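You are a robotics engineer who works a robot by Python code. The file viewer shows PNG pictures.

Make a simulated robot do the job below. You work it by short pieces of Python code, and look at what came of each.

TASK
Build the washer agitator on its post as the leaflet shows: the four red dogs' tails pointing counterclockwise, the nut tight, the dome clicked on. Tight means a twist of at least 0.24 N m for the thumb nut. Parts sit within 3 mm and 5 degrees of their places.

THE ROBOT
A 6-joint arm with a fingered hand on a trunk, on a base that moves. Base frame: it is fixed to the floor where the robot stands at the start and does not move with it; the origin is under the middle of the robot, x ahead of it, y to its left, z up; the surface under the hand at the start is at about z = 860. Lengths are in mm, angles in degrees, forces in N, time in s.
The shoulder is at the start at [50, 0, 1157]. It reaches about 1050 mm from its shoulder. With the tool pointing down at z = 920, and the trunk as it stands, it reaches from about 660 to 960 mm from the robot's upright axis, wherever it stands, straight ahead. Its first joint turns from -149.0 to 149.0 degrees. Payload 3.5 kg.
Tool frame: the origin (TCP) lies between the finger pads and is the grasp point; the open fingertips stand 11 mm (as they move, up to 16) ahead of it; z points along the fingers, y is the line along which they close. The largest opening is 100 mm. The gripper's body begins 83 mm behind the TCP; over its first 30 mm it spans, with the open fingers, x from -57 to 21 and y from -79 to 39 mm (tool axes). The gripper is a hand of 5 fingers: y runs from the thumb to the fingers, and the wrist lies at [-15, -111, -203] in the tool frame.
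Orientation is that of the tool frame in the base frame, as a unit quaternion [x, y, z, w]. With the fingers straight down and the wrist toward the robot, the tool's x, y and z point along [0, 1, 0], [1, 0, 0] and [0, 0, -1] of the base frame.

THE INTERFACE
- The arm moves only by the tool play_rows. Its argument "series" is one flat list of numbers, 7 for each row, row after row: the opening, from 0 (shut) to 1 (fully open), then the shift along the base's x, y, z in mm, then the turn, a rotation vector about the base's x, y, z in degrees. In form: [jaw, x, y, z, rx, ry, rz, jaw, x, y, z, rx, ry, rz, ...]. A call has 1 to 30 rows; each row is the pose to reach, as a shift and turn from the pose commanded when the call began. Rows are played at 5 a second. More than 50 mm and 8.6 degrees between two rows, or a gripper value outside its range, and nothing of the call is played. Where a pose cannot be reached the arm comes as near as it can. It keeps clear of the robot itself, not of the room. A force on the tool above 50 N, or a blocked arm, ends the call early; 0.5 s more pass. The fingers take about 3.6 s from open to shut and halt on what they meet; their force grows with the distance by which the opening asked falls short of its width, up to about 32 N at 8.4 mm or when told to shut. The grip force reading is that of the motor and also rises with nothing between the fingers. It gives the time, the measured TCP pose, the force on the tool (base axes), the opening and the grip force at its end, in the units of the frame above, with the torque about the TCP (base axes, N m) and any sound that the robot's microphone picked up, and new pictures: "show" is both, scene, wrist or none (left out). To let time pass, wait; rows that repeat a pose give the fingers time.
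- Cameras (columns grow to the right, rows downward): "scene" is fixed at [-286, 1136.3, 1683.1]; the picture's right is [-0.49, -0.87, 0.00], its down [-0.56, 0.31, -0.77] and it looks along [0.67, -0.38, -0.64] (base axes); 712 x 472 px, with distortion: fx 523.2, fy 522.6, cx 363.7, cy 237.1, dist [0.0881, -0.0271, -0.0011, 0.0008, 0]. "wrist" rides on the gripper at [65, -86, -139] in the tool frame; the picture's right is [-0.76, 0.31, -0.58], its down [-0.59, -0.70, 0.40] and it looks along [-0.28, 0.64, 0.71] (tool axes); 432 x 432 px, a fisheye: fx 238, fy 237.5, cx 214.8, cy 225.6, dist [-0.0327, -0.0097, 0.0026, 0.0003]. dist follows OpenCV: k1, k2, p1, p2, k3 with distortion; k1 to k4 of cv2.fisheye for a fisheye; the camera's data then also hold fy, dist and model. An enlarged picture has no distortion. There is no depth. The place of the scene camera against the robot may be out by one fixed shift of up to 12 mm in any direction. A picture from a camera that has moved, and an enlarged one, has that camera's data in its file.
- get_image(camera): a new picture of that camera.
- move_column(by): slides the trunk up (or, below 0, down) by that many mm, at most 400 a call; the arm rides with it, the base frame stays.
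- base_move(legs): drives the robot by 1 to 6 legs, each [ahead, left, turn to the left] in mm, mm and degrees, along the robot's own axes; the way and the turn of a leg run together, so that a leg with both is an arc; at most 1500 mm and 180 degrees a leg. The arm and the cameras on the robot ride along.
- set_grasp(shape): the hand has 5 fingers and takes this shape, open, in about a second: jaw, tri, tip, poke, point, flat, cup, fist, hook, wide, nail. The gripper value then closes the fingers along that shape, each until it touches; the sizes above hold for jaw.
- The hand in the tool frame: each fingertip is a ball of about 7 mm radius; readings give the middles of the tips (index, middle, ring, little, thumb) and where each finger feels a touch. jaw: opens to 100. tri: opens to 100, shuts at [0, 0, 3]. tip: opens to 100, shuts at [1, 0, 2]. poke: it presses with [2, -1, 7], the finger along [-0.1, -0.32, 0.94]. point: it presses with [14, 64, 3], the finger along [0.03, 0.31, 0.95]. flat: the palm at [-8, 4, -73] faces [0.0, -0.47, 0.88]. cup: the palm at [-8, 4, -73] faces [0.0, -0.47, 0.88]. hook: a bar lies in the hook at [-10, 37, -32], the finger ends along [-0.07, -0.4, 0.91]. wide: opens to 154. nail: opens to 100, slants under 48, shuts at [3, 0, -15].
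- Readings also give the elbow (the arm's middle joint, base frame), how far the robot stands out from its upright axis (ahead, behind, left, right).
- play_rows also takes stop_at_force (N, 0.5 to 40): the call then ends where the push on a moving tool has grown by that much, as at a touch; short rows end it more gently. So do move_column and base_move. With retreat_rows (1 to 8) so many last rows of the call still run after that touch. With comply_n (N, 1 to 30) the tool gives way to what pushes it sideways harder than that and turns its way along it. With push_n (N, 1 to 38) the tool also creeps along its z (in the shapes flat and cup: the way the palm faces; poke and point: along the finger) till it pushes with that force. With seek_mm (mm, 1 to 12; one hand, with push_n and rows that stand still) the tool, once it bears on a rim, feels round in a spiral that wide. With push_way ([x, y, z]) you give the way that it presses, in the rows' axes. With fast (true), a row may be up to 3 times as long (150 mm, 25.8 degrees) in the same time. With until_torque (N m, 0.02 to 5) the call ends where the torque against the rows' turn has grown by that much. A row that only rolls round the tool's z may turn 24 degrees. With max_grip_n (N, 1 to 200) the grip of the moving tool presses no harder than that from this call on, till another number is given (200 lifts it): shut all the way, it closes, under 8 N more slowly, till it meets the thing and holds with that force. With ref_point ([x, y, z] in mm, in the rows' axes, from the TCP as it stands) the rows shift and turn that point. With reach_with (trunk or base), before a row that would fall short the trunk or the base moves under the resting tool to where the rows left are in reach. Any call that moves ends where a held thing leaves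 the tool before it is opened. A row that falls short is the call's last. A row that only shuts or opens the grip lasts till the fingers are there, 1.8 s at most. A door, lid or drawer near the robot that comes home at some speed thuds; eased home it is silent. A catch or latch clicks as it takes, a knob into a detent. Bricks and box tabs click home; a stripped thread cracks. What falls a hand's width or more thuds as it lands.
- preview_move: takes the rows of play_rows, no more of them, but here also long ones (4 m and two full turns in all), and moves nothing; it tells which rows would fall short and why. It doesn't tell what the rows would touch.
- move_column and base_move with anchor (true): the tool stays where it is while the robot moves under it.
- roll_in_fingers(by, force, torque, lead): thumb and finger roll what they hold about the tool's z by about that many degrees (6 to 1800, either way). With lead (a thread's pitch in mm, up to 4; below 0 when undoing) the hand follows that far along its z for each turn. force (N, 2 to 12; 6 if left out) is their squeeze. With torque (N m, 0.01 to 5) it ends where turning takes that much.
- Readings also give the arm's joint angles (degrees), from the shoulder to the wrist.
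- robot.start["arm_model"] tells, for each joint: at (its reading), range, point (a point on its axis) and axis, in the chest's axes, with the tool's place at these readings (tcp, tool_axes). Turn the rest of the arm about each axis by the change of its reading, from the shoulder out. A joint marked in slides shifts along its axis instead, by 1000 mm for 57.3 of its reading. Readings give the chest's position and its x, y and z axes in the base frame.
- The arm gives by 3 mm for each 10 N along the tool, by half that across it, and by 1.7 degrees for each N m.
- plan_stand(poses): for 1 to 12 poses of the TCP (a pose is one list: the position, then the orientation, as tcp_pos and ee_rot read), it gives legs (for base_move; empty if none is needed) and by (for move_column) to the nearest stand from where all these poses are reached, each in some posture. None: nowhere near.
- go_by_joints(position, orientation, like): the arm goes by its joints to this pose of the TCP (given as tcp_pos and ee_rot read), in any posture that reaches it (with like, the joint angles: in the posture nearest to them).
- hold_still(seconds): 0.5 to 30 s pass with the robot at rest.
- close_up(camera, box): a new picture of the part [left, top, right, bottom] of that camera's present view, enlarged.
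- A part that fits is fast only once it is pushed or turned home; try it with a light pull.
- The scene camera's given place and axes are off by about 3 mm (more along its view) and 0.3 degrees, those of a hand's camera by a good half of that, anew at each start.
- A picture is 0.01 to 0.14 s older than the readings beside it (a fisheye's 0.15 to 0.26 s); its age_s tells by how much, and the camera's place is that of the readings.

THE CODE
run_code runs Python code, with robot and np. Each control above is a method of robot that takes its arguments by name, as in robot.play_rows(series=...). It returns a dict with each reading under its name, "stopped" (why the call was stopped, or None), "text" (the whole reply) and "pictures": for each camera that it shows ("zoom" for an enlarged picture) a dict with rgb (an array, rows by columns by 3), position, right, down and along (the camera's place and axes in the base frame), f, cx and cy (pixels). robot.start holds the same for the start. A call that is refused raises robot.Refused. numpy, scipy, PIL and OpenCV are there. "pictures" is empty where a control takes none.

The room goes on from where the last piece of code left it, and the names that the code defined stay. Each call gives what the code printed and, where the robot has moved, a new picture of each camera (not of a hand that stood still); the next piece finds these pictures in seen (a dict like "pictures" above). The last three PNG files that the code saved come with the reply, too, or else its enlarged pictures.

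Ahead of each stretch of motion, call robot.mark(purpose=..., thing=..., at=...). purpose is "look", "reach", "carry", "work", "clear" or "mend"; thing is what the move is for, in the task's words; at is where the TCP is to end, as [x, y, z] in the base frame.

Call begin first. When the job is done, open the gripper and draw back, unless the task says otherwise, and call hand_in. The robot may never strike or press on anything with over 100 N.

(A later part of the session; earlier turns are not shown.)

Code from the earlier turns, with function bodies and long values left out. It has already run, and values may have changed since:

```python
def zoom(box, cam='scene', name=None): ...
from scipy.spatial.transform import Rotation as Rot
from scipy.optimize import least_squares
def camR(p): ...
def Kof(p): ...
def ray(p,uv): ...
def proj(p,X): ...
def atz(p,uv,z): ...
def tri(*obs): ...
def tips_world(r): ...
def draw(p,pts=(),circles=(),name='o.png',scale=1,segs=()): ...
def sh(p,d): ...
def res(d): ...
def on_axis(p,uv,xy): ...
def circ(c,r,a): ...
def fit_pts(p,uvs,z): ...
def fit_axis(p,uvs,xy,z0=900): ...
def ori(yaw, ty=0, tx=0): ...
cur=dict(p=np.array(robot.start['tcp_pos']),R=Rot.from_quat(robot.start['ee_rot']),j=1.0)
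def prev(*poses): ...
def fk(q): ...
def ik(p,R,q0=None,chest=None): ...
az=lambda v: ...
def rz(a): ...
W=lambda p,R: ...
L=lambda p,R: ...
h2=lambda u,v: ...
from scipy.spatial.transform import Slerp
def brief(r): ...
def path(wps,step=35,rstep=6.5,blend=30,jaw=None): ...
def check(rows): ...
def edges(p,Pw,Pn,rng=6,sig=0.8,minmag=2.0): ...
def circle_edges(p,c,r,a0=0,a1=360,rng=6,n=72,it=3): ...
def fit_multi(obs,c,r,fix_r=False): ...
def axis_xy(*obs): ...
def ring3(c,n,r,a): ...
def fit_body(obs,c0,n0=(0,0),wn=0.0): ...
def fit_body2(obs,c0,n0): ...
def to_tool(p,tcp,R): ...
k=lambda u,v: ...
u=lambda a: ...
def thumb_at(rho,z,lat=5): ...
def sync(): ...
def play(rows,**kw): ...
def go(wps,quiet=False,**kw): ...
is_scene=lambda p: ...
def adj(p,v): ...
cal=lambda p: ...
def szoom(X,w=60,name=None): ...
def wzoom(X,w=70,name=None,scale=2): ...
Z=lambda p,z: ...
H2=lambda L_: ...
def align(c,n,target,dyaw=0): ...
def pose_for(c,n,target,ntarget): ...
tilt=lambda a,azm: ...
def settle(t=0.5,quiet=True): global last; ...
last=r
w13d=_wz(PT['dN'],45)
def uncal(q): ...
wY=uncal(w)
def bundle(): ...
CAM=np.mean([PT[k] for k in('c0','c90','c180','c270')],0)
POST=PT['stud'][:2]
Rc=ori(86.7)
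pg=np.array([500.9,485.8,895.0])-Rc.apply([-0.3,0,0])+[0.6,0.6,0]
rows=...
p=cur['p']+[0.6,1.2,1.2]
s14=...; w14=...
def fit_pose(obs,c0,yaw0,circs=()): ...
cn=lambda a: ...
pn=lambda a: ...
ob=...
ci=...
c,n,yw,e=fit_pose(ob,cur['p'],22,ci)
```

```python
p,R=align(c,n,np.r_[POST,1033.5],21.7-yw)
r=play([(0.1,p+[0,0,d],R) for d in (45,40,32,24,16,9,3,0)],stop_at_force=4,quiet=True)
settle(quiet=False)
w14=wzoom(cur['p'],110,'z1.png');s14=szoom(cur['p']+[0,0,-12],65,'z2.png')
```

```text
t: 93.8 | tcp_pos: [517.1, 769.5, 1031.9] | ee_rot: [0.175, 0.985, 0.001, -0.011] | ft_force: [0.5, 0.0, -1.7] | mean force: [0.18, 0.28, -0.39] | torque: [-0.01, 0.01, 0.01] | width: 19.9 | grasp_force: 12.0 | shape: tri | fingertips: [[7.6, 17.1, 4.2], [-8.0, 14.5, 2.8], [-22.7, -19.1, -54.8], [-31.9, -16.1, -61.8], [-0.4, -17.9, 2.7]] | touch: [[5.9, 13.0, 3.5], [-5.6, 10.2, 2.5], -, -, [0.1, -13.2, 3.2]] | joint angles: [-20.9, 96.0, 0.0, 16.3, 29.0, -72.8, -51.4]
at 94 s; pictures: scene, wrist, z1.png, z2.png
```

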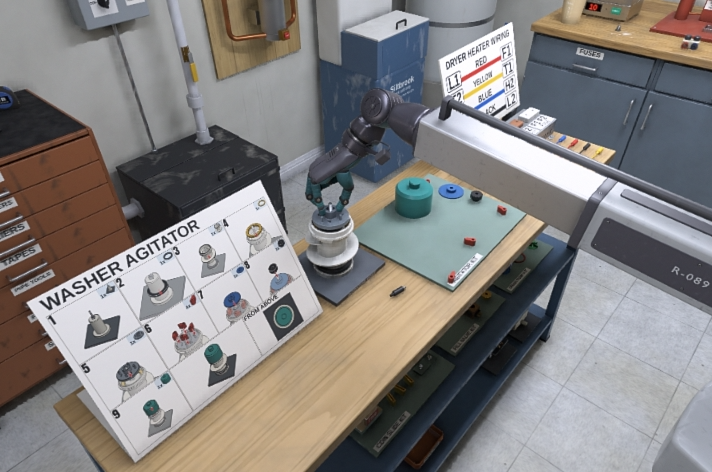

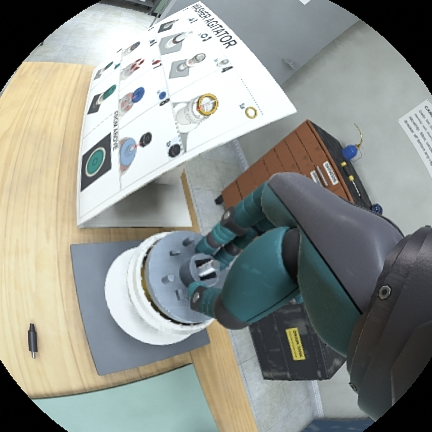

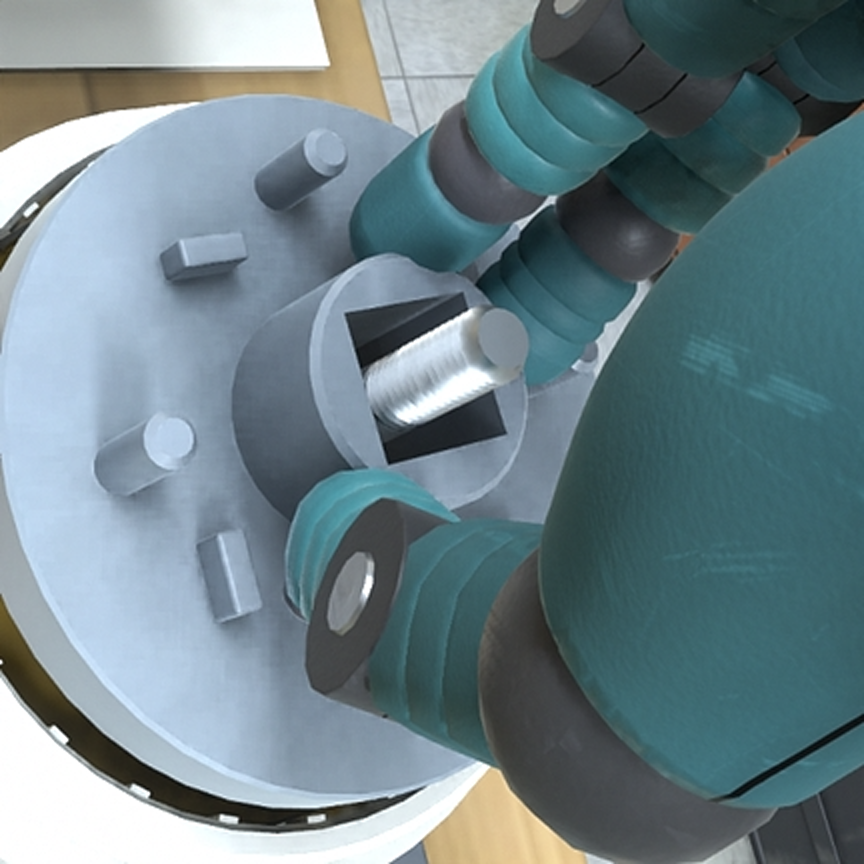

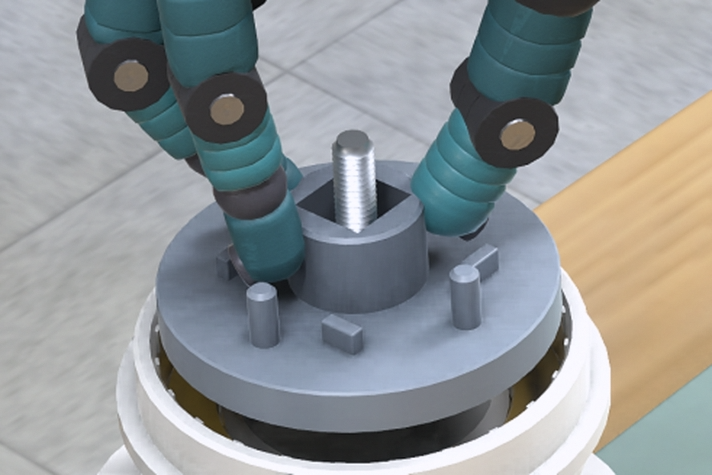

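```python
ob=[(w14,cn(135),h2(345,313)),(w14,cn(45),h2(465,293)),(w14,cn(-45),h2(507,433)),(w14,cn(225),h2(388,464)),(w14,pn(90),h2(327,149)),(w14,pn(180),h2(172,438)),
(s14,cn(135),(358,234)),(s14,cn(45),(296,204)),(s14,cn(225),(413,195)),(s14,pn(90),(261.5,289)),(s14,pn(180),(464.5,270.5))]
ci=[(s14,[(158,322),(200,388),(280,425),(360,432),(450,418),(520,378),(560,305)],39.0,-26.3)]
c,n,yw,e=fit_pose(ob,cur['p'],22,ci);print(c,np.degrees(n[:2]),yw,e,'bottom',c-26*n)
st=tri((w14,h2(504,338)),(s14,(352,139)));print(st)
p,R=align(c,n,np.r_[st[0][:2],c[2]],21.7-yw);print(p-cur['p'])
robot.mark(purpose='work',thing='grey cam',at=[518,770,1014])
r=play([(0.1,p-[0,0,d],R) for d in np.arange(1,24,1.5)],stop_at_force=5)
settle(quiet=False)
w15=wzoom(cur['p'],110,'z1.png');s15=szoom(cur['p']+[0,0,-5],65,'z2.png')
```

```text
[ 516.77  771.21 1035.13] [ 2.54 -0.99] 23.190062424041315 0.28 bottom [ 515.61  771.66 1009.16]
(array([ 516.76,  770.92, 1048.91]), [0.13, 0.13])
[ 0.09 -0.36  0.05]
t: 96.0 | tcp_pos: [517.7, 769.5, 1026.0] | ee_rot: [0.185, 0.983, -0.008, 0.01] | ft_force: [-0.8, 0.7, 1.3] | torque: [0.01, -0.05, -0.04] | width: 18.8 | grasp_force: 12.1 | shape: tri | fingertips: [[7.6, 17.1, 4.2], [-8.0, 14.5, 2.8], [-22.7, -19.1, -54.8], [-31.9, -16.1, -61.8], [0.3, -19.1, 3.6]] | touch: [[6.1, 13.4, 4.3], [-5.8, 10.0, 3.2], -, -, [0.7, -12.3, 3.2]] | joint angles: [-21.5, 95.6, 0.0, 15.9, 26.6, -70.3, -50.9] | joints allow a turn about the tool's z of: [130.0, -30.0] | stopped in row 9: the force on the tool changed by as much as was asked; the commanded pose now lies on the row's line, as far along as the tool got
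err [-0.29 -0.35  0.  ] [-0.21  0.1   0.2 ]
t: 96.6 | tcp_pos: [517.6, 769.4, 1026.1] | ee_rot: [0.185, 0.983, -0.008, 0.01] | ft_force: [0.1, 0.6, 1.5] | mean force: [-0.19, 0.92, 1.26] | torque: [0.04, -0.02, 0.01] | width: 18.8 | grasp_force: 12.0 | shape: tri | fingertips: [[7.6, 17.1, 4.2], [-8.0, 14.5, 2.8], [-22.7, -19.1, -54.8], [-31.9, -16.1, -61.8], [0.3, -19.1, 3.6]] | touch: [[5.4, 13.3, 3.6], [-5.8, 10.8, 2.8], -, -, [1.0, -13.0, 3.2]] | joint angles: [-21.5, 95.6, 0.0, 15.9, 26.6, -70.3, -50.9]
at 97 s; pictures: scene, wrist, z1.png, z2.png
```

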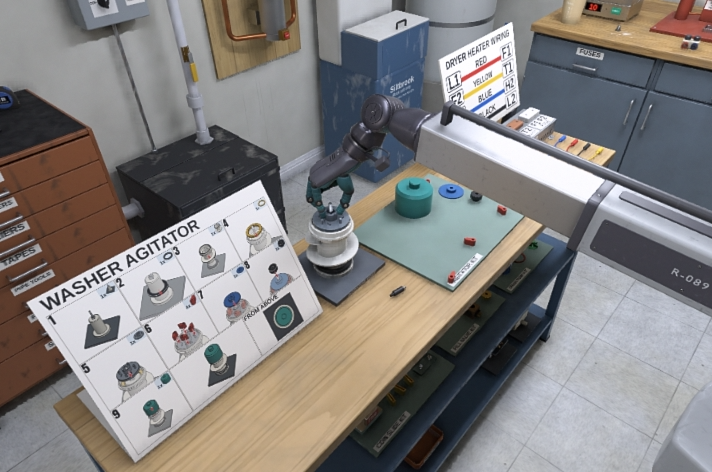

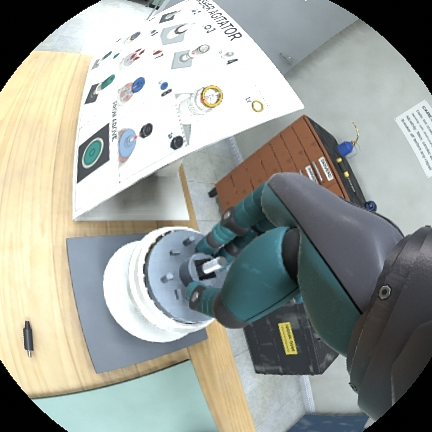

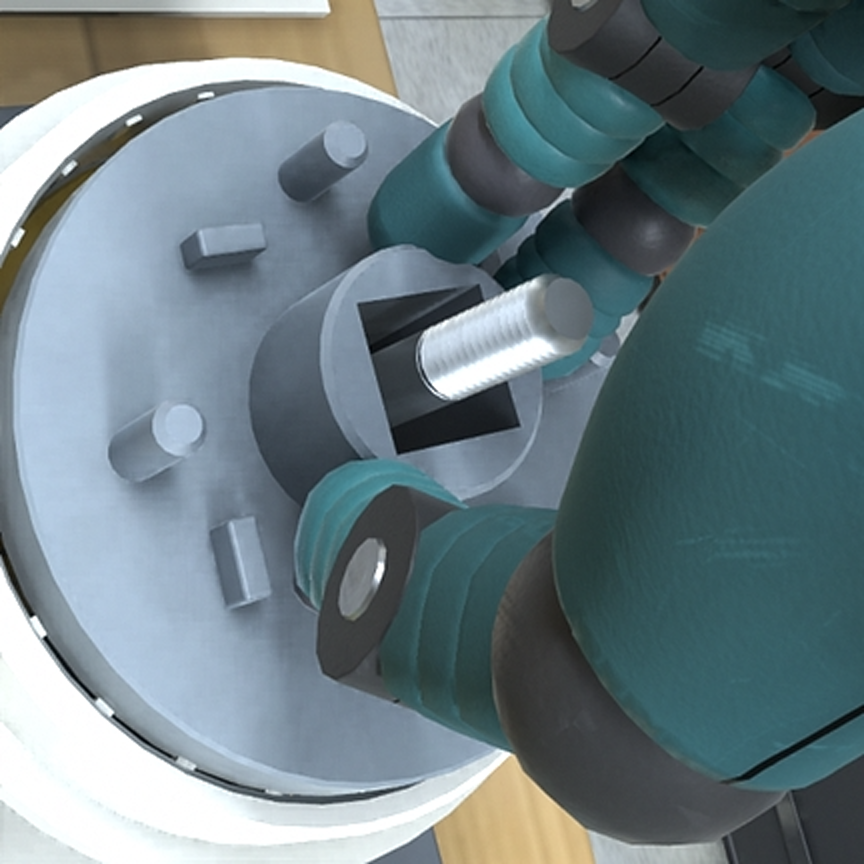

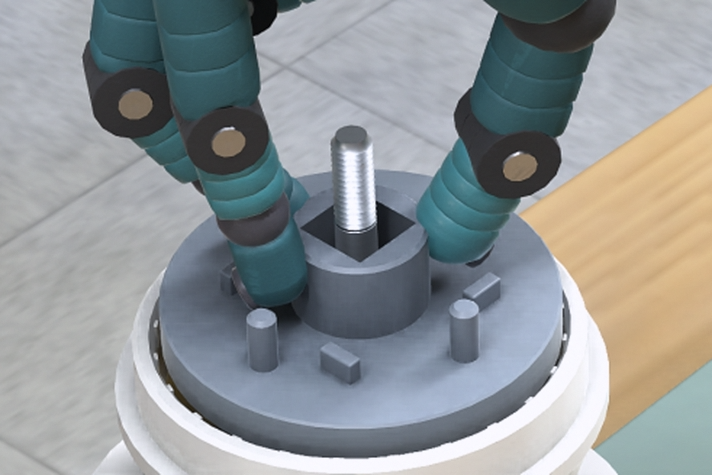

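```python
ob=[(w15,cn(135),h2(357,303)),(w15,cn(45),h2(480,284)),(w15,cn(-45),h2(520,427)),(w15,cn(225),h2(398,455)),(w15,pn(90),h2(346,143)),(w15,pn(180),h2(180,426)),
(s15,cn(135),(359,262)),(s15,cn(45),(299,227)),(s15,cn(225),(417,223)),(s15,pn(90),(261,315)),(s15,pn(180),(464.5,306))]
ci=[(s15,[(160,300),(170,350),(220,402),(290,425),(360,429),(450,414),(520,375),(562,300),(530,226),(440,177),(190,237)],38.7,-18.3)]
c,n,yw,e=fit_pose(ob,cur['p'],22,ci);print(c,np.degrees(n[:2]),yw,e,'bottom',c-26*n)
print(tri((w15,h2(569,307)),(s15,(351,134))))
print(fit_multi([(w15,H2([(0,253),(50,176),(130,111),(200,87),(260,81),(0,545),(50,665),(120,738),(200,782),(300,802),(370,798)])),(s15,[(148,325),(156,292),(160,372),(200,415),(280,451),(360,458),(450,443),(520,405),(560,362),(572,320),(565,290)])],np.r_[POST,1003],40.5))
```

```text
[ 517.48  770.18 1027.32] [-2.82  1.38] 20.275238115714995 0.28 bottom [ 518.76  769.55 1001.36]
(array([ 517.67,  770.53, 1048.53]), [0.04, 0.04])
(array([ 517.62,  770.59, 1003.12,   40.96]), 0.36)
at 97 s; pictures: none, as the robot has not moved
```

```python
p,R=align(c-26*n,tilt(1.5,154),np.r_[517.6,770.6,1001.4],1.0);print(p-cur['p'])
r=play([(0.1,p+[0,0,1],R),(0.1,p+[0,0,0.5],R)]+[(0.1,p-[0,0,d],R) for d in np.arange(1,17,1.5)],stop_at_force=5)
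settle(quiet=False)
w15=wzoom(cur['p'],110,'z1.png');s15=szoom(cur['p']+[0,0,-5],65,'z2.png')
```

```text
[-0.57  0.75  0.06]
t: 99.8 | tcp_pos: [516.9, 768.6, 1013.4] | ee_rot: [0.178, 0.984, -0.004, 0.0] | ft_force: [-0.3, -0.1, 1.4] | torque: [0.02, 0.05, 0.01] | width: 19.0 | grasp_force: 12.6 | shape: tri | fingertips: [[7.6, 17.1, 4.2], [-8.0, 14.5, 2.8], [-22.7, -19.1, -54.8], [-31.9, -16.1, -61.8], [-0.5, -18.1, 2.6]] | touch: [[6.3, 12.8, 3.9], [-6.0, 11.4, 3.6], -, -, [1.1, -12.8, 2.5]] | joint angles: [-21.3, 94.6, 0.0, 16.0, 28.0, -70.6, -52.0] | joints allow a turn about the tool's z of: [130.0, -30.0] | stopped in row 13: the force on the tool changed by as much as was asked; the commanded pose now lies on the row's line, as far along as the tool got
err [-0.52 -2.01  0.  ] [-0.19 -0.21  0.01]
t: 100.3 | tcp_pos: [516.9, 768.5, 1013.4] | ee_rot: [0.178, 0.984, -0.004, 0.0] | ft_force: [1.1, 1.4, 2.7] | mean force: [0.93, 0.7, 2.03] | torque: [0.03, -0.01, -0.01] | width: 19.0 | grasp_force: 11.9 | shape: tri | fingertips: [[7.6, 17.1, 4.2], [-8.0, 14.5, 2.8], [-22.7, -19.1, -54.8], [-31.9, -16.1, -61.8], [-0.5, -18.1, 2.6]] | touch: [[5.6, 13.1, 4.2], [-6.2, 12.0, 3.0], -, -, [0.4, -12.8, 4.0]] | joint angles: [-21.3, 94.6, 0.0, 16.0, 28.0, -70.6, -52.0]
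at 100 s; pictures: scene, wrist, z1.png, z2.png
```

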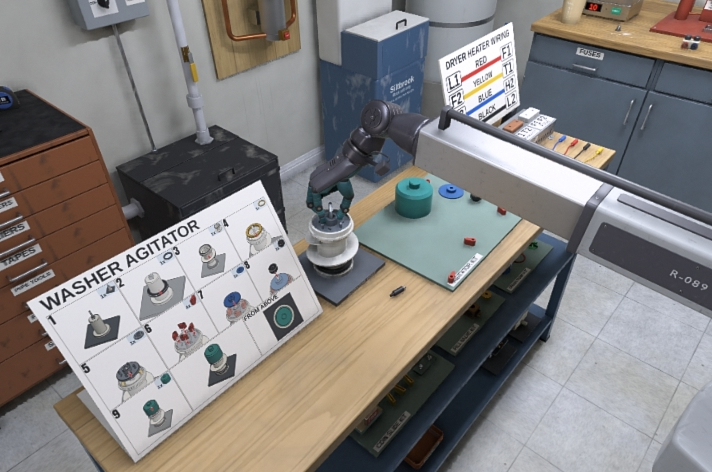

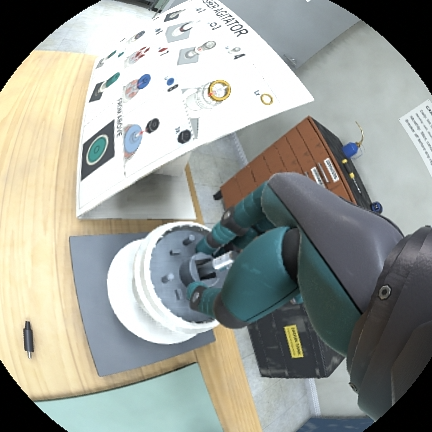

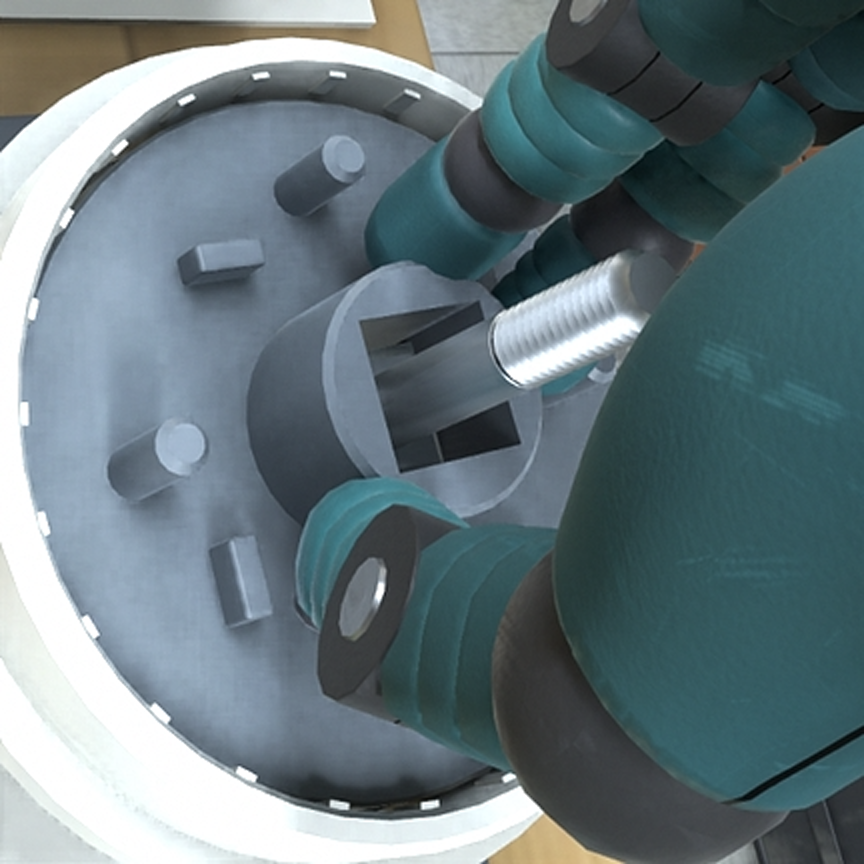

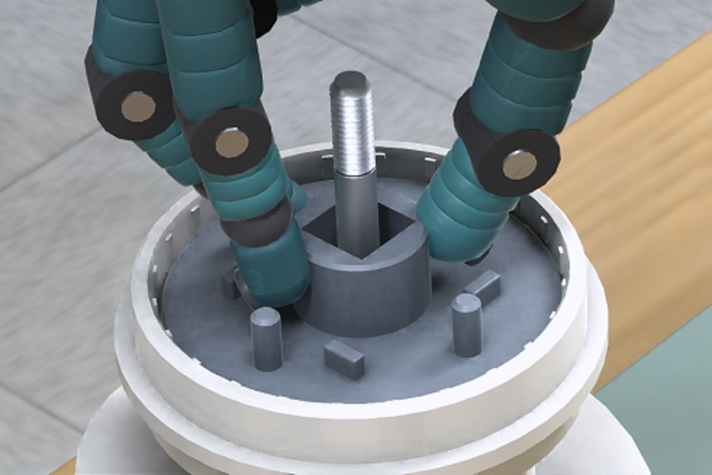

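```python
p=cur['p'].copy();R=cur['R']
q=cal(w13d);hN=atz(q,(519.5-432,171),885.3);tN=atz(q,(688-432,298),885.3);aN=az(tN-hN);print(hN,aN,np.linalg.norm(tN-hN))
robot.mark(purpose='clear',thing='grey cam',at=[517,770,1068])
r=play([(0.38,p,R)],quiet=True)
gN=hN+10.5*u(aN);RN=ori(aN+90)
rows=path([(Z(p,1070),R),([450,700,1065],ori(58)),(Z(gN,945),RN)],step=36,blend=12);assert check(rows)
r=play(rows,quiet=True)
robot.mark(purpose='reach',thing='red dog',at=[float(gN[0]),float(gN[1]),883])
r=robot.set_grasp(shape='tip');last=r;brief(r);cur['j']=1.0
r=go([(Z(gN,903),RN)],step=11,jaw=0.24,quiet=True)
settle(quiet=False)
w16=wzoom(gN+[0,0,5],80,'z1.png');s16=szoom(gN+[0,0,35],90,'z2.png');sC=szoom(np.r_[POST,1010],55,'z3.png')
```

```text
[347.38 566.86 885.3 ] -57.752353423874276 20.23729997594406
12 rows; bad [] min [-21.47  88.9    0.     0.52  14.76 -73.72 -51.04] max [-11.98  99.53   0.    16.28  27.93 -54.5  -25.06]
t: 105.8 | tcp_pos: [352.9, 557.5, 945.3] | ee_rot: [0.482, 0.876, -0.003, 0.003] | ft_force: [0.5, -0.4, 0.4] | torque: [0.0, -0.02, 0.01] | width: 98.9 | grasp_force: 0.0 | shape: tip | fingertips: [[1.4, 55.2, -0.9], [-10.2, -8.1, -26.2], [-22.2, -16.3, -41.1], [-32.8, -16.1, -47.9], [0.5, -57.2, 3.0]] | joint angles: [-11.8, 89.0, 0.0, 0.6, 14.6, -54.7, -25.3]
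5 rows; bad [] min [-12.01  84.1    0.     0.55  14.83 -53.96 -26.62] max [-12.01  88.32   0.     0.68  15.7  -49.89 -25.2 ]
t: 108.0 | tcp_pos: [351.9, 556.5, 901.8] | ee_rot: [0.482, 0.876, -0.003, 0.003] | ft_force: [0.5, -0.5, 0.1] | mean force: [0.29, 0.29, 0.02] | torque: [0.0, -0.04, 0.01] | width: 22.4 | grasp_force: 0.0 | shape: tip | fingertips: [[1.0, 16.6, 3.1], [-9.2, -11.4, -31.6], [-22.2, -16.6, -40.9], [-32.8, -16.1, -47.9], [-0.2, -20.5, 1.7]] | joint angles: [-11.8, 84.1, 0.0, 0.7, 15.6, -50.0, -26.9]
at 108 s; pictures: scene, wrist, z1.png, z2.png, z3.png
```

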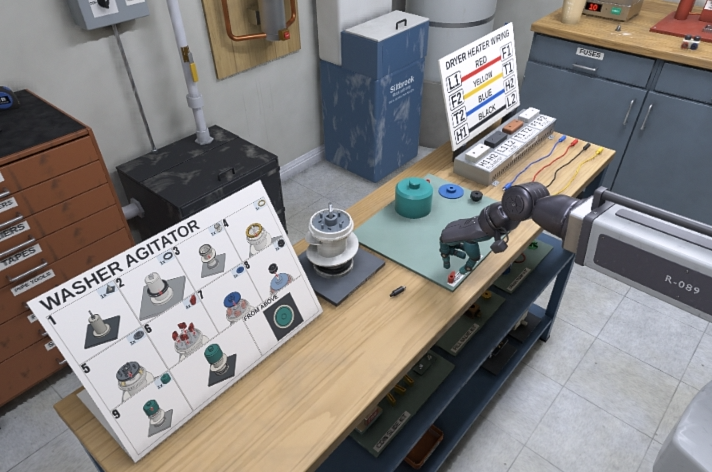

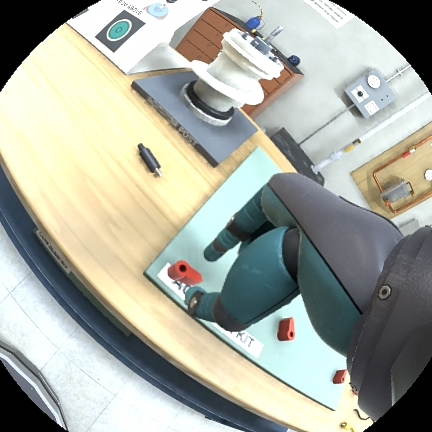

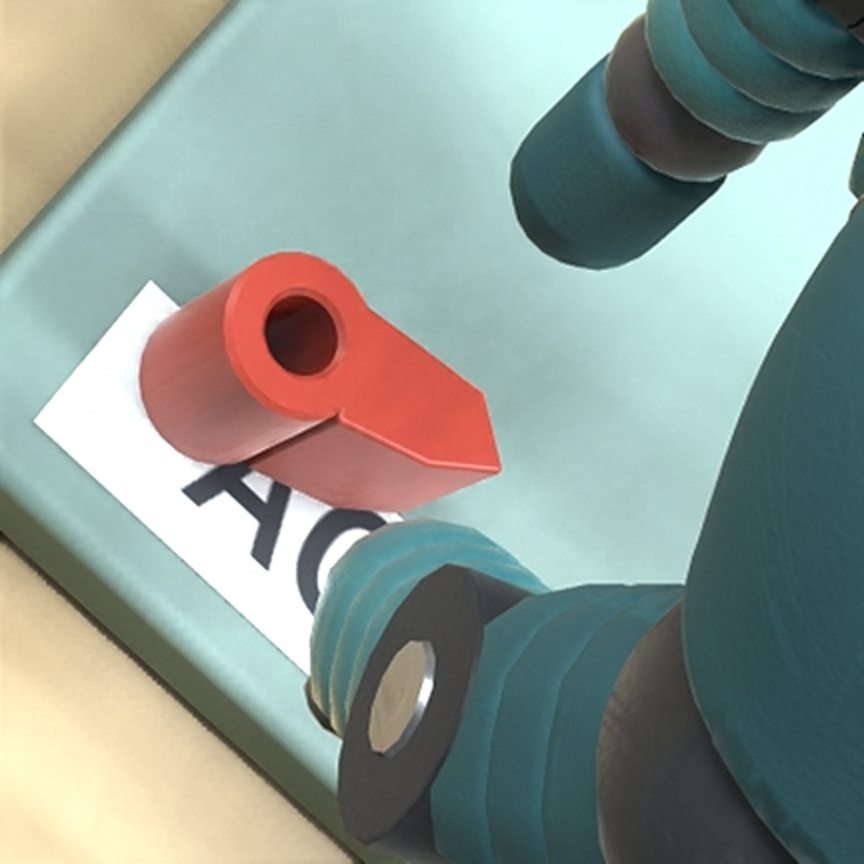

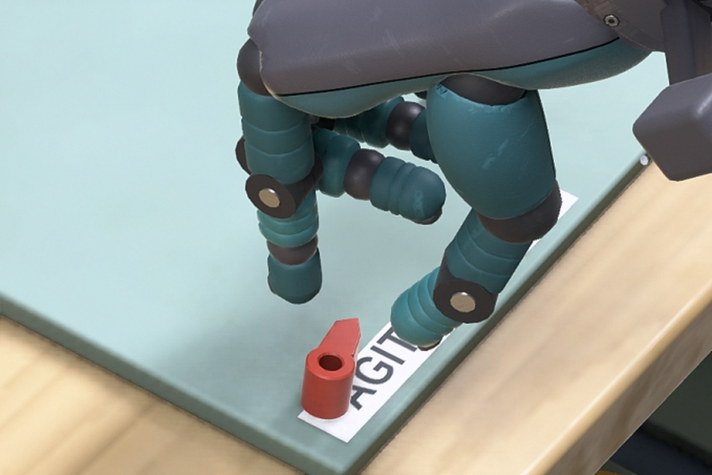

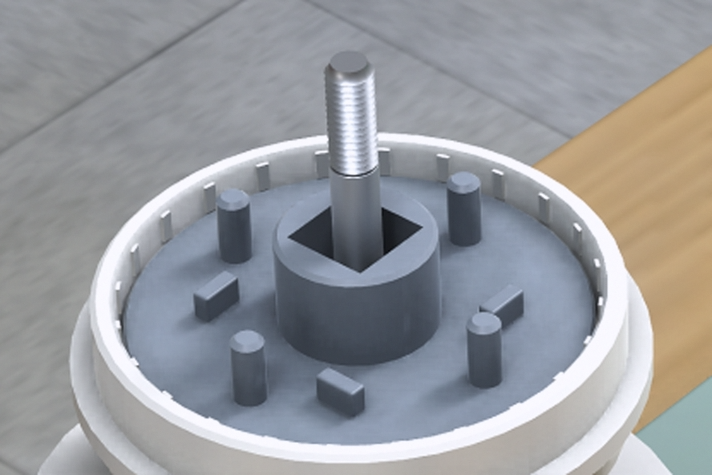

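```python
POST=np.array([517.7,770.5])
uv=[(233,194),(247,338),(484,319),(464,179)]
cz=on_axis(sC,(355.5,233),POST);print('hub top',cz,on_axis(sC,(349,61),POST))
PINS=[atz(sC,u_,cz[2]-6.2) for u_ in uv];cc=np.mean(PINS,0);print(cc,[(round(az(p-cc),1),round(np.linalg.norm(p-cc),1)) for p in PINS]);print(PINS)
H,e=tri((w16,h2(303,332)),(s16,(331,361)));print(H,e)
zt=885.3;H=atz(w16,h2(303,332),zt);T=atz(w16,h2(501,470),zt);aN=az(T-H)
print(H,aN,[rz(-aN).apply(atz(w16,h2(*u_),zt)-H)[:2] for u_ in ((501,470),(484,393),(429,464),(368,306),(338,413))])
print('hub',fit_pts(w16,H2([(222,322),(245,270),(290,252),(340,272),(250,390),(300,420)]),zt-0.5),'hole',fit_pts(w16,H2([(263,328),(297,294),(339,340),(305,377)]),zt-.5))
print('bottom',fit_axis(w16,H2([(138,375),(150,420),(180,452),(215,464),(150,335)]),H[:2],870))
```

```text
hub top [ 517.85  770.83 1014.  ] [ 517.7   770.51 1048.41]
[ 519.47  770.02 1007.8 ] [(22.0, np.float64(27.4)), (113.0, np.float64(27.3)), (-157.3, np.float64(27.1)), (-67.6, np.float64(27.0))]
[array([ 544.85,  780.3 , 1007.8 ]), array([ 508.78,  795.18, 1007.8 ]), array([ 494.47,  759.57, 1007.8 ]), array([ 529.78,  745.03, 1007.8 ])]
[347.66 567.38 886.05] [0.54, 0.54]
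[348.78 567.48 885.3 ] -58.4664600564231 [array([20.43,  0.  ]), array([16.36,  4.89]), array([14.39, -3.21]), array([3.97, 5.26]), array([ 5.56, -4.05])]
hub (array([348.75, 567.42, 884.8 ]), np.float64(6.72), 0.09) hole (array([348.83, 567.32, 884.8 ]), np.float64(3.37), 0.03)
bottom (array([869.8 ,   6.79]), 0.07)
at 108 s; pictures: none, as the robot has not moved
```

```python
PINS=[atz(sC,u_,1009.1) for u_ in uv];print(np.mean(PINS,0))
def pick_dog(H,a,R,s=10.5,depth=3.6):
    err=np.array(last['tcp_pos'])-cur['p']
    g=H+s*u(a)+0.7*u(a+90)-[0,0,depth]-R.apply([0.7,-0.8,2.4])-err
    j=cur['j'];d=cur['p']-g
    play([(j,g+d*f,R) for f in (0.7,0.3,0.08,0)],quiet=True)
    r=play([(0,g,R)]*2,max_grip_n=7)
    return g
RN=ori(aN+90+1.5);g=pick_dog(H+[-0.4,0,0.3],aN,RN)
robot.mark(purpose='carry',thing='red dog',at=[495,750,1014])
r=play([(0,g+[0,0,d],RN) for d in (6,16,30)])
w17=wzoom(cur['p'],70,'z1.png');s17=szoom(cur['p']+[0,0,5],50,'z2.png')
```

```text
[ 517.92  770.74 1009.1 ]
t: 114.6 | tcp_pos: [355.8, 559.5, 885.1] | ee_rot: [0.479, 0.878, -0.003, 0.003] | ft_force: [0.0, 0.3, -0.1] | mean force: [0.17, 0.06, 0.02] | torque: [0.01, 0.03, 0.0] | width: 9.2 | grasp_force: 6.9 | shape: tip | fingertips: [[2.0, 10.4, 0.8], [-8.9, -14.6, -37.8], [-23.3, -19.2, -48.0], [-31.1, -18.0, -57.6], [2.6, -9.0, 3.5]] | touch: [[2.7, 5.4, 2.1], -, -, -, [1.4, -3.4, 1.8]] | joint angles: [-11.9, 82.1, 0.0, 1.1, 16.3, -48.2, -28.2] | joints allow a turn about the tool's z of: [150.0, -120.0]
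err [-0.8  -0.72 -0.5 ] [-0.47 -0.14 -0.26]
t: 115.7 | tcp_pos: [356.1, 559.0, 915.4] | ee_rot: [0.479, 0.878, -0.003, 0.003] | ft_force: [-0.6, 0.2, 0.4] | torque: [-0.02, 0.02, 0.01] | width: 9.1 | grasp_force: 6.8 | shape: tip | fingertips: [[2.0, 10.4, 0.8], [-7.9, -15.7, -47.5], [-23.2, -19.5, -55.8], [-32.4, -17.2, -63.6], [2.6, -9.0, 3.5]] | touch: [[1.9, 5.2, 2.3], -, -, -, [2.2, -2.6, 1.3]] | joint angles: [-11.8, 85.6, 0.0, 0.8, 15.5, -51.5, -27.0] | joints allow a turn about the tool's z of: [150.0, -120.0]
err [-0.5  -1.22 -0.2 ] [-0.47 -0.14 -0.26]
at 116 s; pictures: scene, wrist, z1.png, z2.png
```

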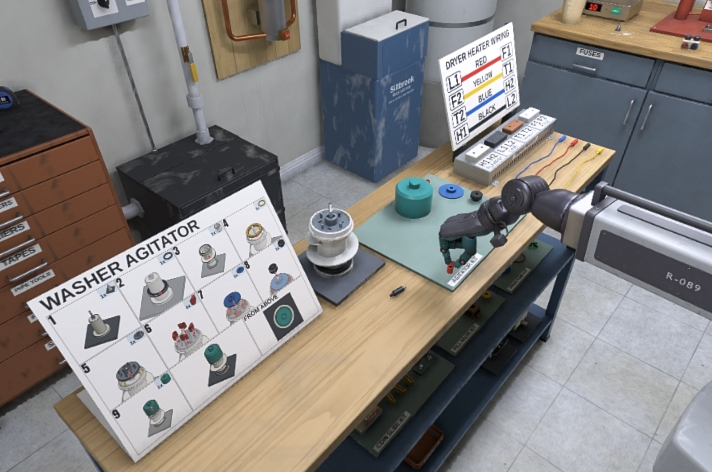

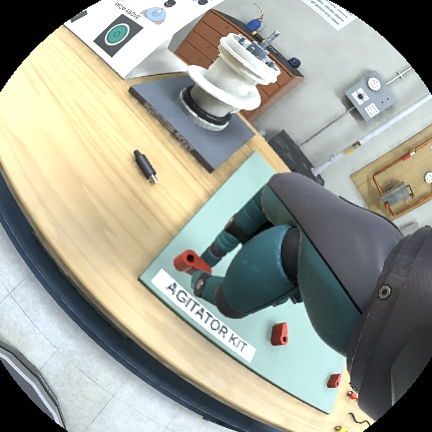

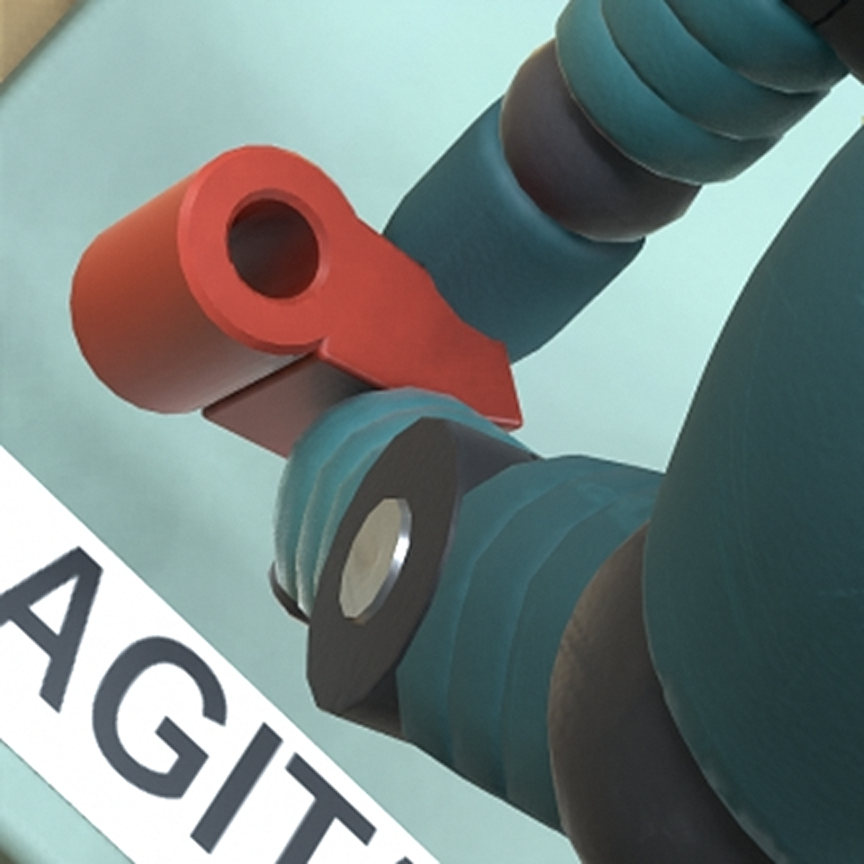

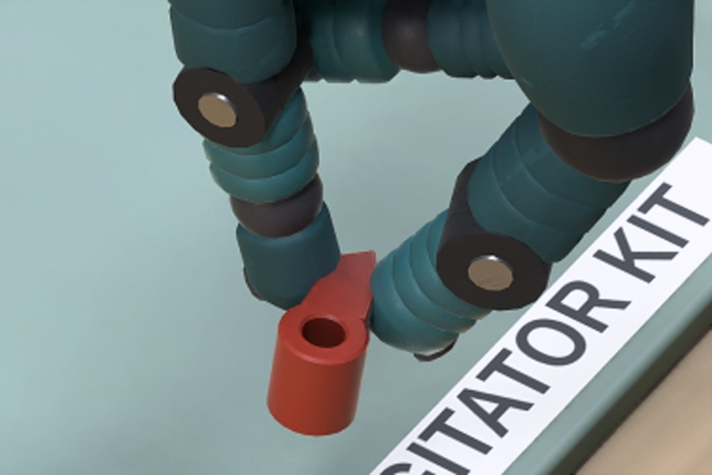

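```python
DG=dict(h=[0,0,-0.3],t=[20.4,0,0],lc=[16.36,4.89,0],rc=[14.39,-3.21,0],ln=[3.97,5.26,0],rn=[5.56,-4.05,0]);DH=15.5
for k_ in list(DG): DG[k_+'b']=DG[k_][:2]+[-DH]
def dog_fit(wp,wpts,wtop,wbot,sp,spts,stop,sbot,yaw0,c0=None):
    ob=[(wp,DG[k_],h2(*v)) for k_,v in wpts.items()]+[(sp,DG[k_],v) for k_,v in spts.items()]
    ci=[(wp,H2(wtop),6.72,-0.5),(wp,H2(wbot),6.79,-DH),(sp,stop,6.72,-0.5),(sp,sbot,6.79,-DH)]
    c,n,yw,e=fit_pose(ob,cur['p'] if c0 is None else c0,yaw0,ci);Rt=Rot.from_quat(last['ee_rot'])
    print('top',c,'tilt',np.degrees(n[:2]),'yaw',round(yw,1),'rms',e,'bottom',c-16*n,'tool',Rt.inv().apply(c-last['tcp_pos']),np.degrees(Rt.inv().apply(n)[:2]));return c,n,yw
c,n,yw=dog_fit(w17,dict(h=(275,245),t=(522,428),lc=(504,341),rn=(322,343),rnb=(203,412),ln=(358,218)),[(177,228),(200,168),(260,145),(320,173),(215,312),(290,354)],[(70,298),(90,240),(95,368),(130,402),(170,414)],s17,dict(h=(323,332),t=(375,250)),[(278,330),(320,365)],[(267,400),(285,427),(315,436),(345,426)],-58)
def go_dog(c,n,yw,i,via,h=4.0):
    tg=PINS[i]+[0,0,16+h];ya=az(PINS[i][:2]-POST)+75;p,R=align(c,n,tg,(ya-yw+180)%360-180);print(p,R.as_euler('zyx',degrees=True))
    sl=Slerp([0,1],Rot.concatenate([cur['R'],R]));p0=cur['p'].copy();out=(p-np.r_[POST,0]);out[2]=0;out/=np.linalg.norm(out)
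    robot.mark(purpose='carry',thing='red dog',at=[float(p[0]),float(p[1]),float(p[2]-12)])
    r=go([(Z(p0+0.5*(p-p0),1050) if via is None else via,sl(0.6)),(p+12*out+[0,0,45],R),(p+[0,0,12],R),(p,R)],step=32,blend=14,quiet=True)
    settle(quiet=False)
go_dog(c,n,yw,2,None)
w18=wzoom(PINS[2]+[0,0,14],80,'z1.png');s18=szoom(PINS[2]+[0,0,12],50,'z2.png')
```

```text
top [349.71 572.6  916.22] tilt [-1.19  0.95] yaw -60.4 rms 0.4 bottom [350.05 572.34 900.23] tool [14.89  1.99 -0.95] [ 0.98 -0.63]
[ 494.22  746.54 1028.12] [-100.79   -0.75 -178.67]
12 rows; bad [] min [-28.12  87.09   0.     1.25 -10.47 -64.34 -23.76] max [-13.05  99.99   0.    11.87  14.1  -52.44  20.04]
t: 119.0 | tcp_pos: [492.5, 747.5, 1026.4] | ee_rot: [0.634, 0.773, 0.004, -0.013] | ft_force: [-0.9, -0.3, 0.8] | mean force: [-0.03, 0.21, -0.08] | torque: [0.0, -0.01, 0.03] | width: 14.6 | grasp_force: 7.2 | shape: tip | fingertips: [[2.0, 10.4, 0.8], [-7.8, -16.5, -48.9], [-23.2, -19.5, -55.8], [-32.4, -17.2, -63.6], [0.8, -7.7, 2.4]] | touch: [[3.2, 5.2, 2.1], -, -, -, [3.6, -3.0, 2.2]] | joint angles: [-27.8, 96.3, 0.0, 11.8, -9.9, -61.1, 19.2]
at 119 s; pictures: scene, wrist, z1.png, z2.png
```

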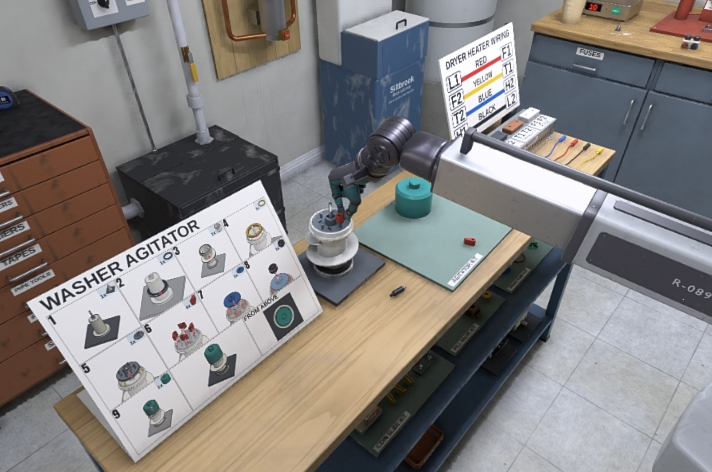

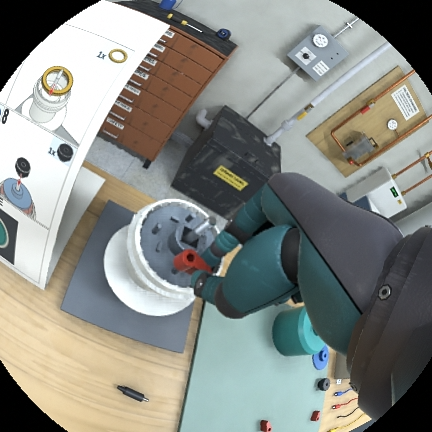

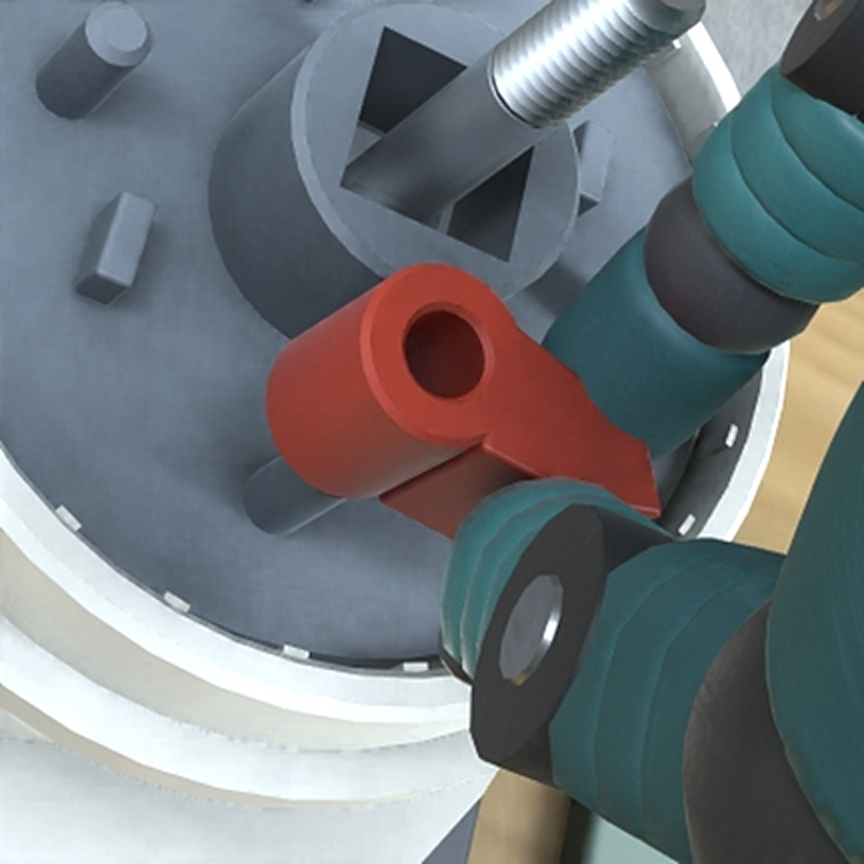

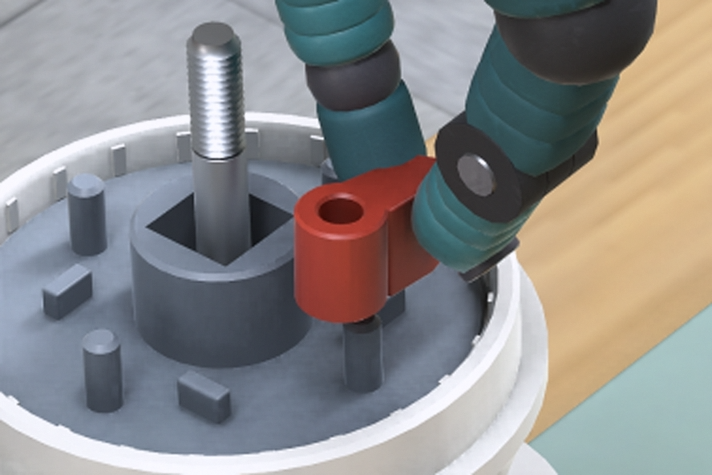

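```python
CF={'p%d'%i:PINS[i] for i in range(4)};CF['stud']=np.r_[POST,1048.4]
for k_,u_ in (('c67',(288,237)),('c157',(361,273)),('c247',(423,228))): CF[k_]=atz(sC,u_,1014.0)
CF['c337']=CF['c67']+CF['c247']-CF['c157']
def recal(p,pts,scale2=False):
    f=lambda v:np.concatenate([proj(adj(p,[v[0],v[1],0,0,0,0]),CF[k_])[0]-(h2(*u_) if scale2 else u_) for k_,u_ in pts.items()])
    s=least_squares(f,[0,0]);print('recal',s.x,s.fun);return adj(p,[s.x[0],s.x[1],0,0,0,0])
wq=recal(w18,dict(p1=(121,28),c67=(384,26),c157=(340,185),c247=(511,262)),True);sq_=recal(s18,dict(p0=(86,182),p1=(102,338),c67=(147,226),c157=(227,267),stud=(213,33)))
c,n,yw=dog_fit(wq,dict(h=(445,351),t=(661,519),lc=(646,443),rn=(486,442),rnb=(379,497),ln=(519,327)),[(359,337),(380,284),(432,264),(485,288),(395,410),(455,447)],[(266,395),(285,346),(290,458),(320,490),(352,499)],sq_,dict(h=(342,209),lc=(415,156)),[(293,210),(340,238),(320,188)],[(295,295),(315,316),(345,323),(372,316),(387,298)],-83)
print(PINS[2]-(c-16*n))
```

```text
recal [-1.61 -0.43] [ 0.26  0.34  1.1  -0.05  1.1   0.14 -2.49 -0.44]
recal [-0.07 -0.07] [ 0.12 -2.09 -0.47  0.32 -0.38  1.21 -0.07 -0.18  0.79  0.69]
top [ 493.29  762.88 1029.86] tilt [ 0.26 -1.49] yaw -83.6 rms 0.18 bottom [ 493.22  763.3  1013.86] tool [15.01  3.75 -3.12] [-0.07 -0.63]
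[-0.25 -2.99 -4.76]
at 119 s; pictures: none, as the robot has not moved
```

```python
m0=np.array(last['tcp_pos']);dl=PINS[2]-(c-16*n);mt=m0+dl
p=cur['p'].copy();R=cur['R']
r=play([(0,p+dl*[0.7,0.7,0.2],R),(0,p+dl+[0,0,1.2],R)],quiet=True);settle()
print(mt-np.array(last['tcp_pos']))
w19=wzoom(PINS[2]+[0,0,14],80,'z1.png');s19=szoom(PINS[2]+[0,0,12],50,'z2.png')
```

```text
[-1.15  1.21 -2.96]
at 120 s; pictures: scene, wrist, z1.png, z2.png
```

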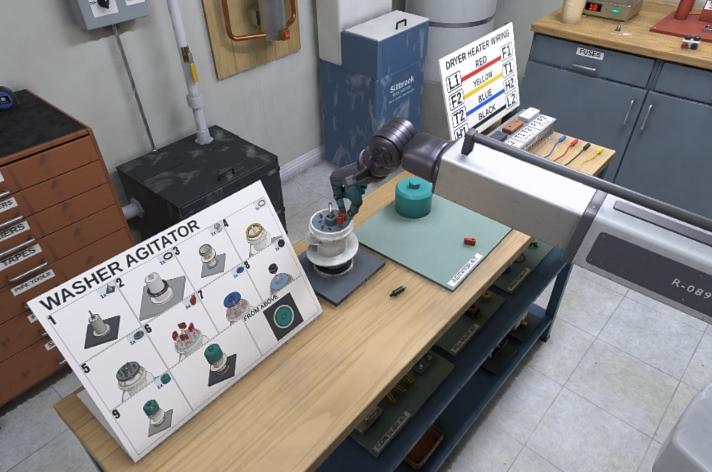

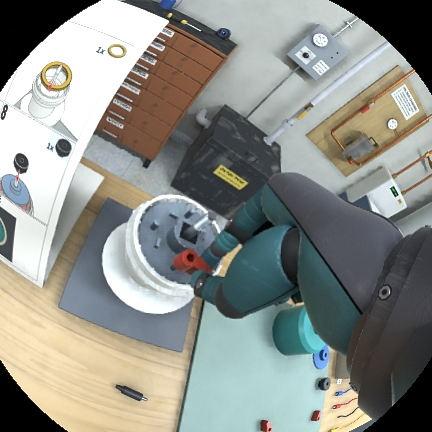

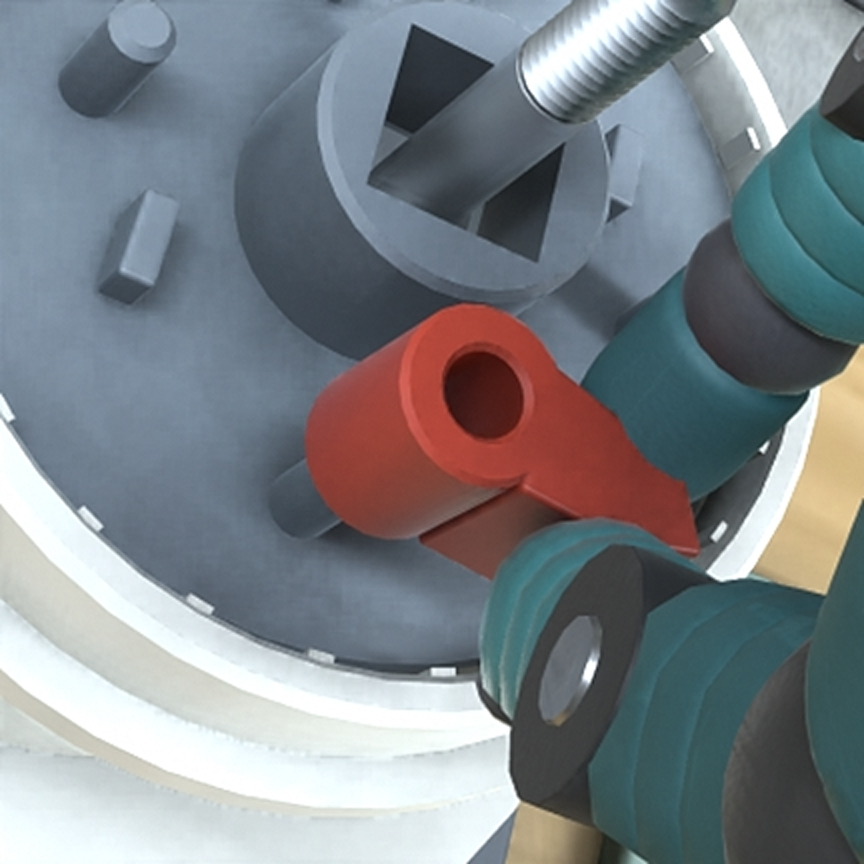

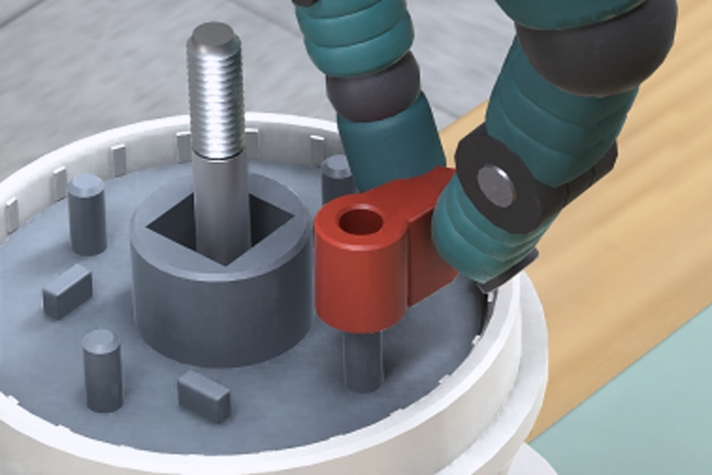

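```python
wq=recal(w19,dict(p1=(144,25),c67=(411,23),c157=(366,183),c247=(540,264)),True);sq_=recal(s19,dict(p0=(86,182),p1=(102,338),c67=(147,226),c157=(227,267),stud=(213,33),c247=(295,215)))
c,n,yw=dog_fit(wq,dict(h=(485,392),t=(699,556),lc=(685,482),rn=(526,483),rnb=(419,538),ln=(559,368)),[(399,378),(420,325),(472,305),(525,329),(435,451),(495,488)],[(305,437),(325,386),(330,499),(360,530),(392,540)],sq_,dict(h=(361,221),lc=(434,168)),[(313,222),(359,250),(339,200)],[(315,305),(335,327),(363,334),(391,327),(406,309)],-83)
print(PINS[2]-(c-16*n))
draw(wq,circles=[(PINS[2],2.9),(PINS[2]-[0,0,12],2.9),(c-16*n,3.37)],name='z1.png',scale=2);draw(sq_,circles=[(PINS[2],2.9),(PINS[2]-[0,0,12],2.9),(c-16*n,3.37)],name='z2.png')
```

```text
recal [-0.61 -0.91] [ 0.28  0.    1.17  0.6   1.2   0.41 -2.68 -1.02]
recal [-0.06 -0.01] [ 0.1  -2.47 -0.49 -0.07 -0.4   0.83 -0.09 -0.57  0.77  0.3   0.1   1.93]
top [ 493.88  759.47 1026.01] tilt [ 0.31 -1.53] yaw -83.2 rms 0.18 bottom [ 493.79  759.89 1010.02] tool [15.79  3.62 -1.05] [-0.12 -0.59]
[-0.82  0.41 -0.92]
at 120 s; pictures: z1.png, z2.png
```

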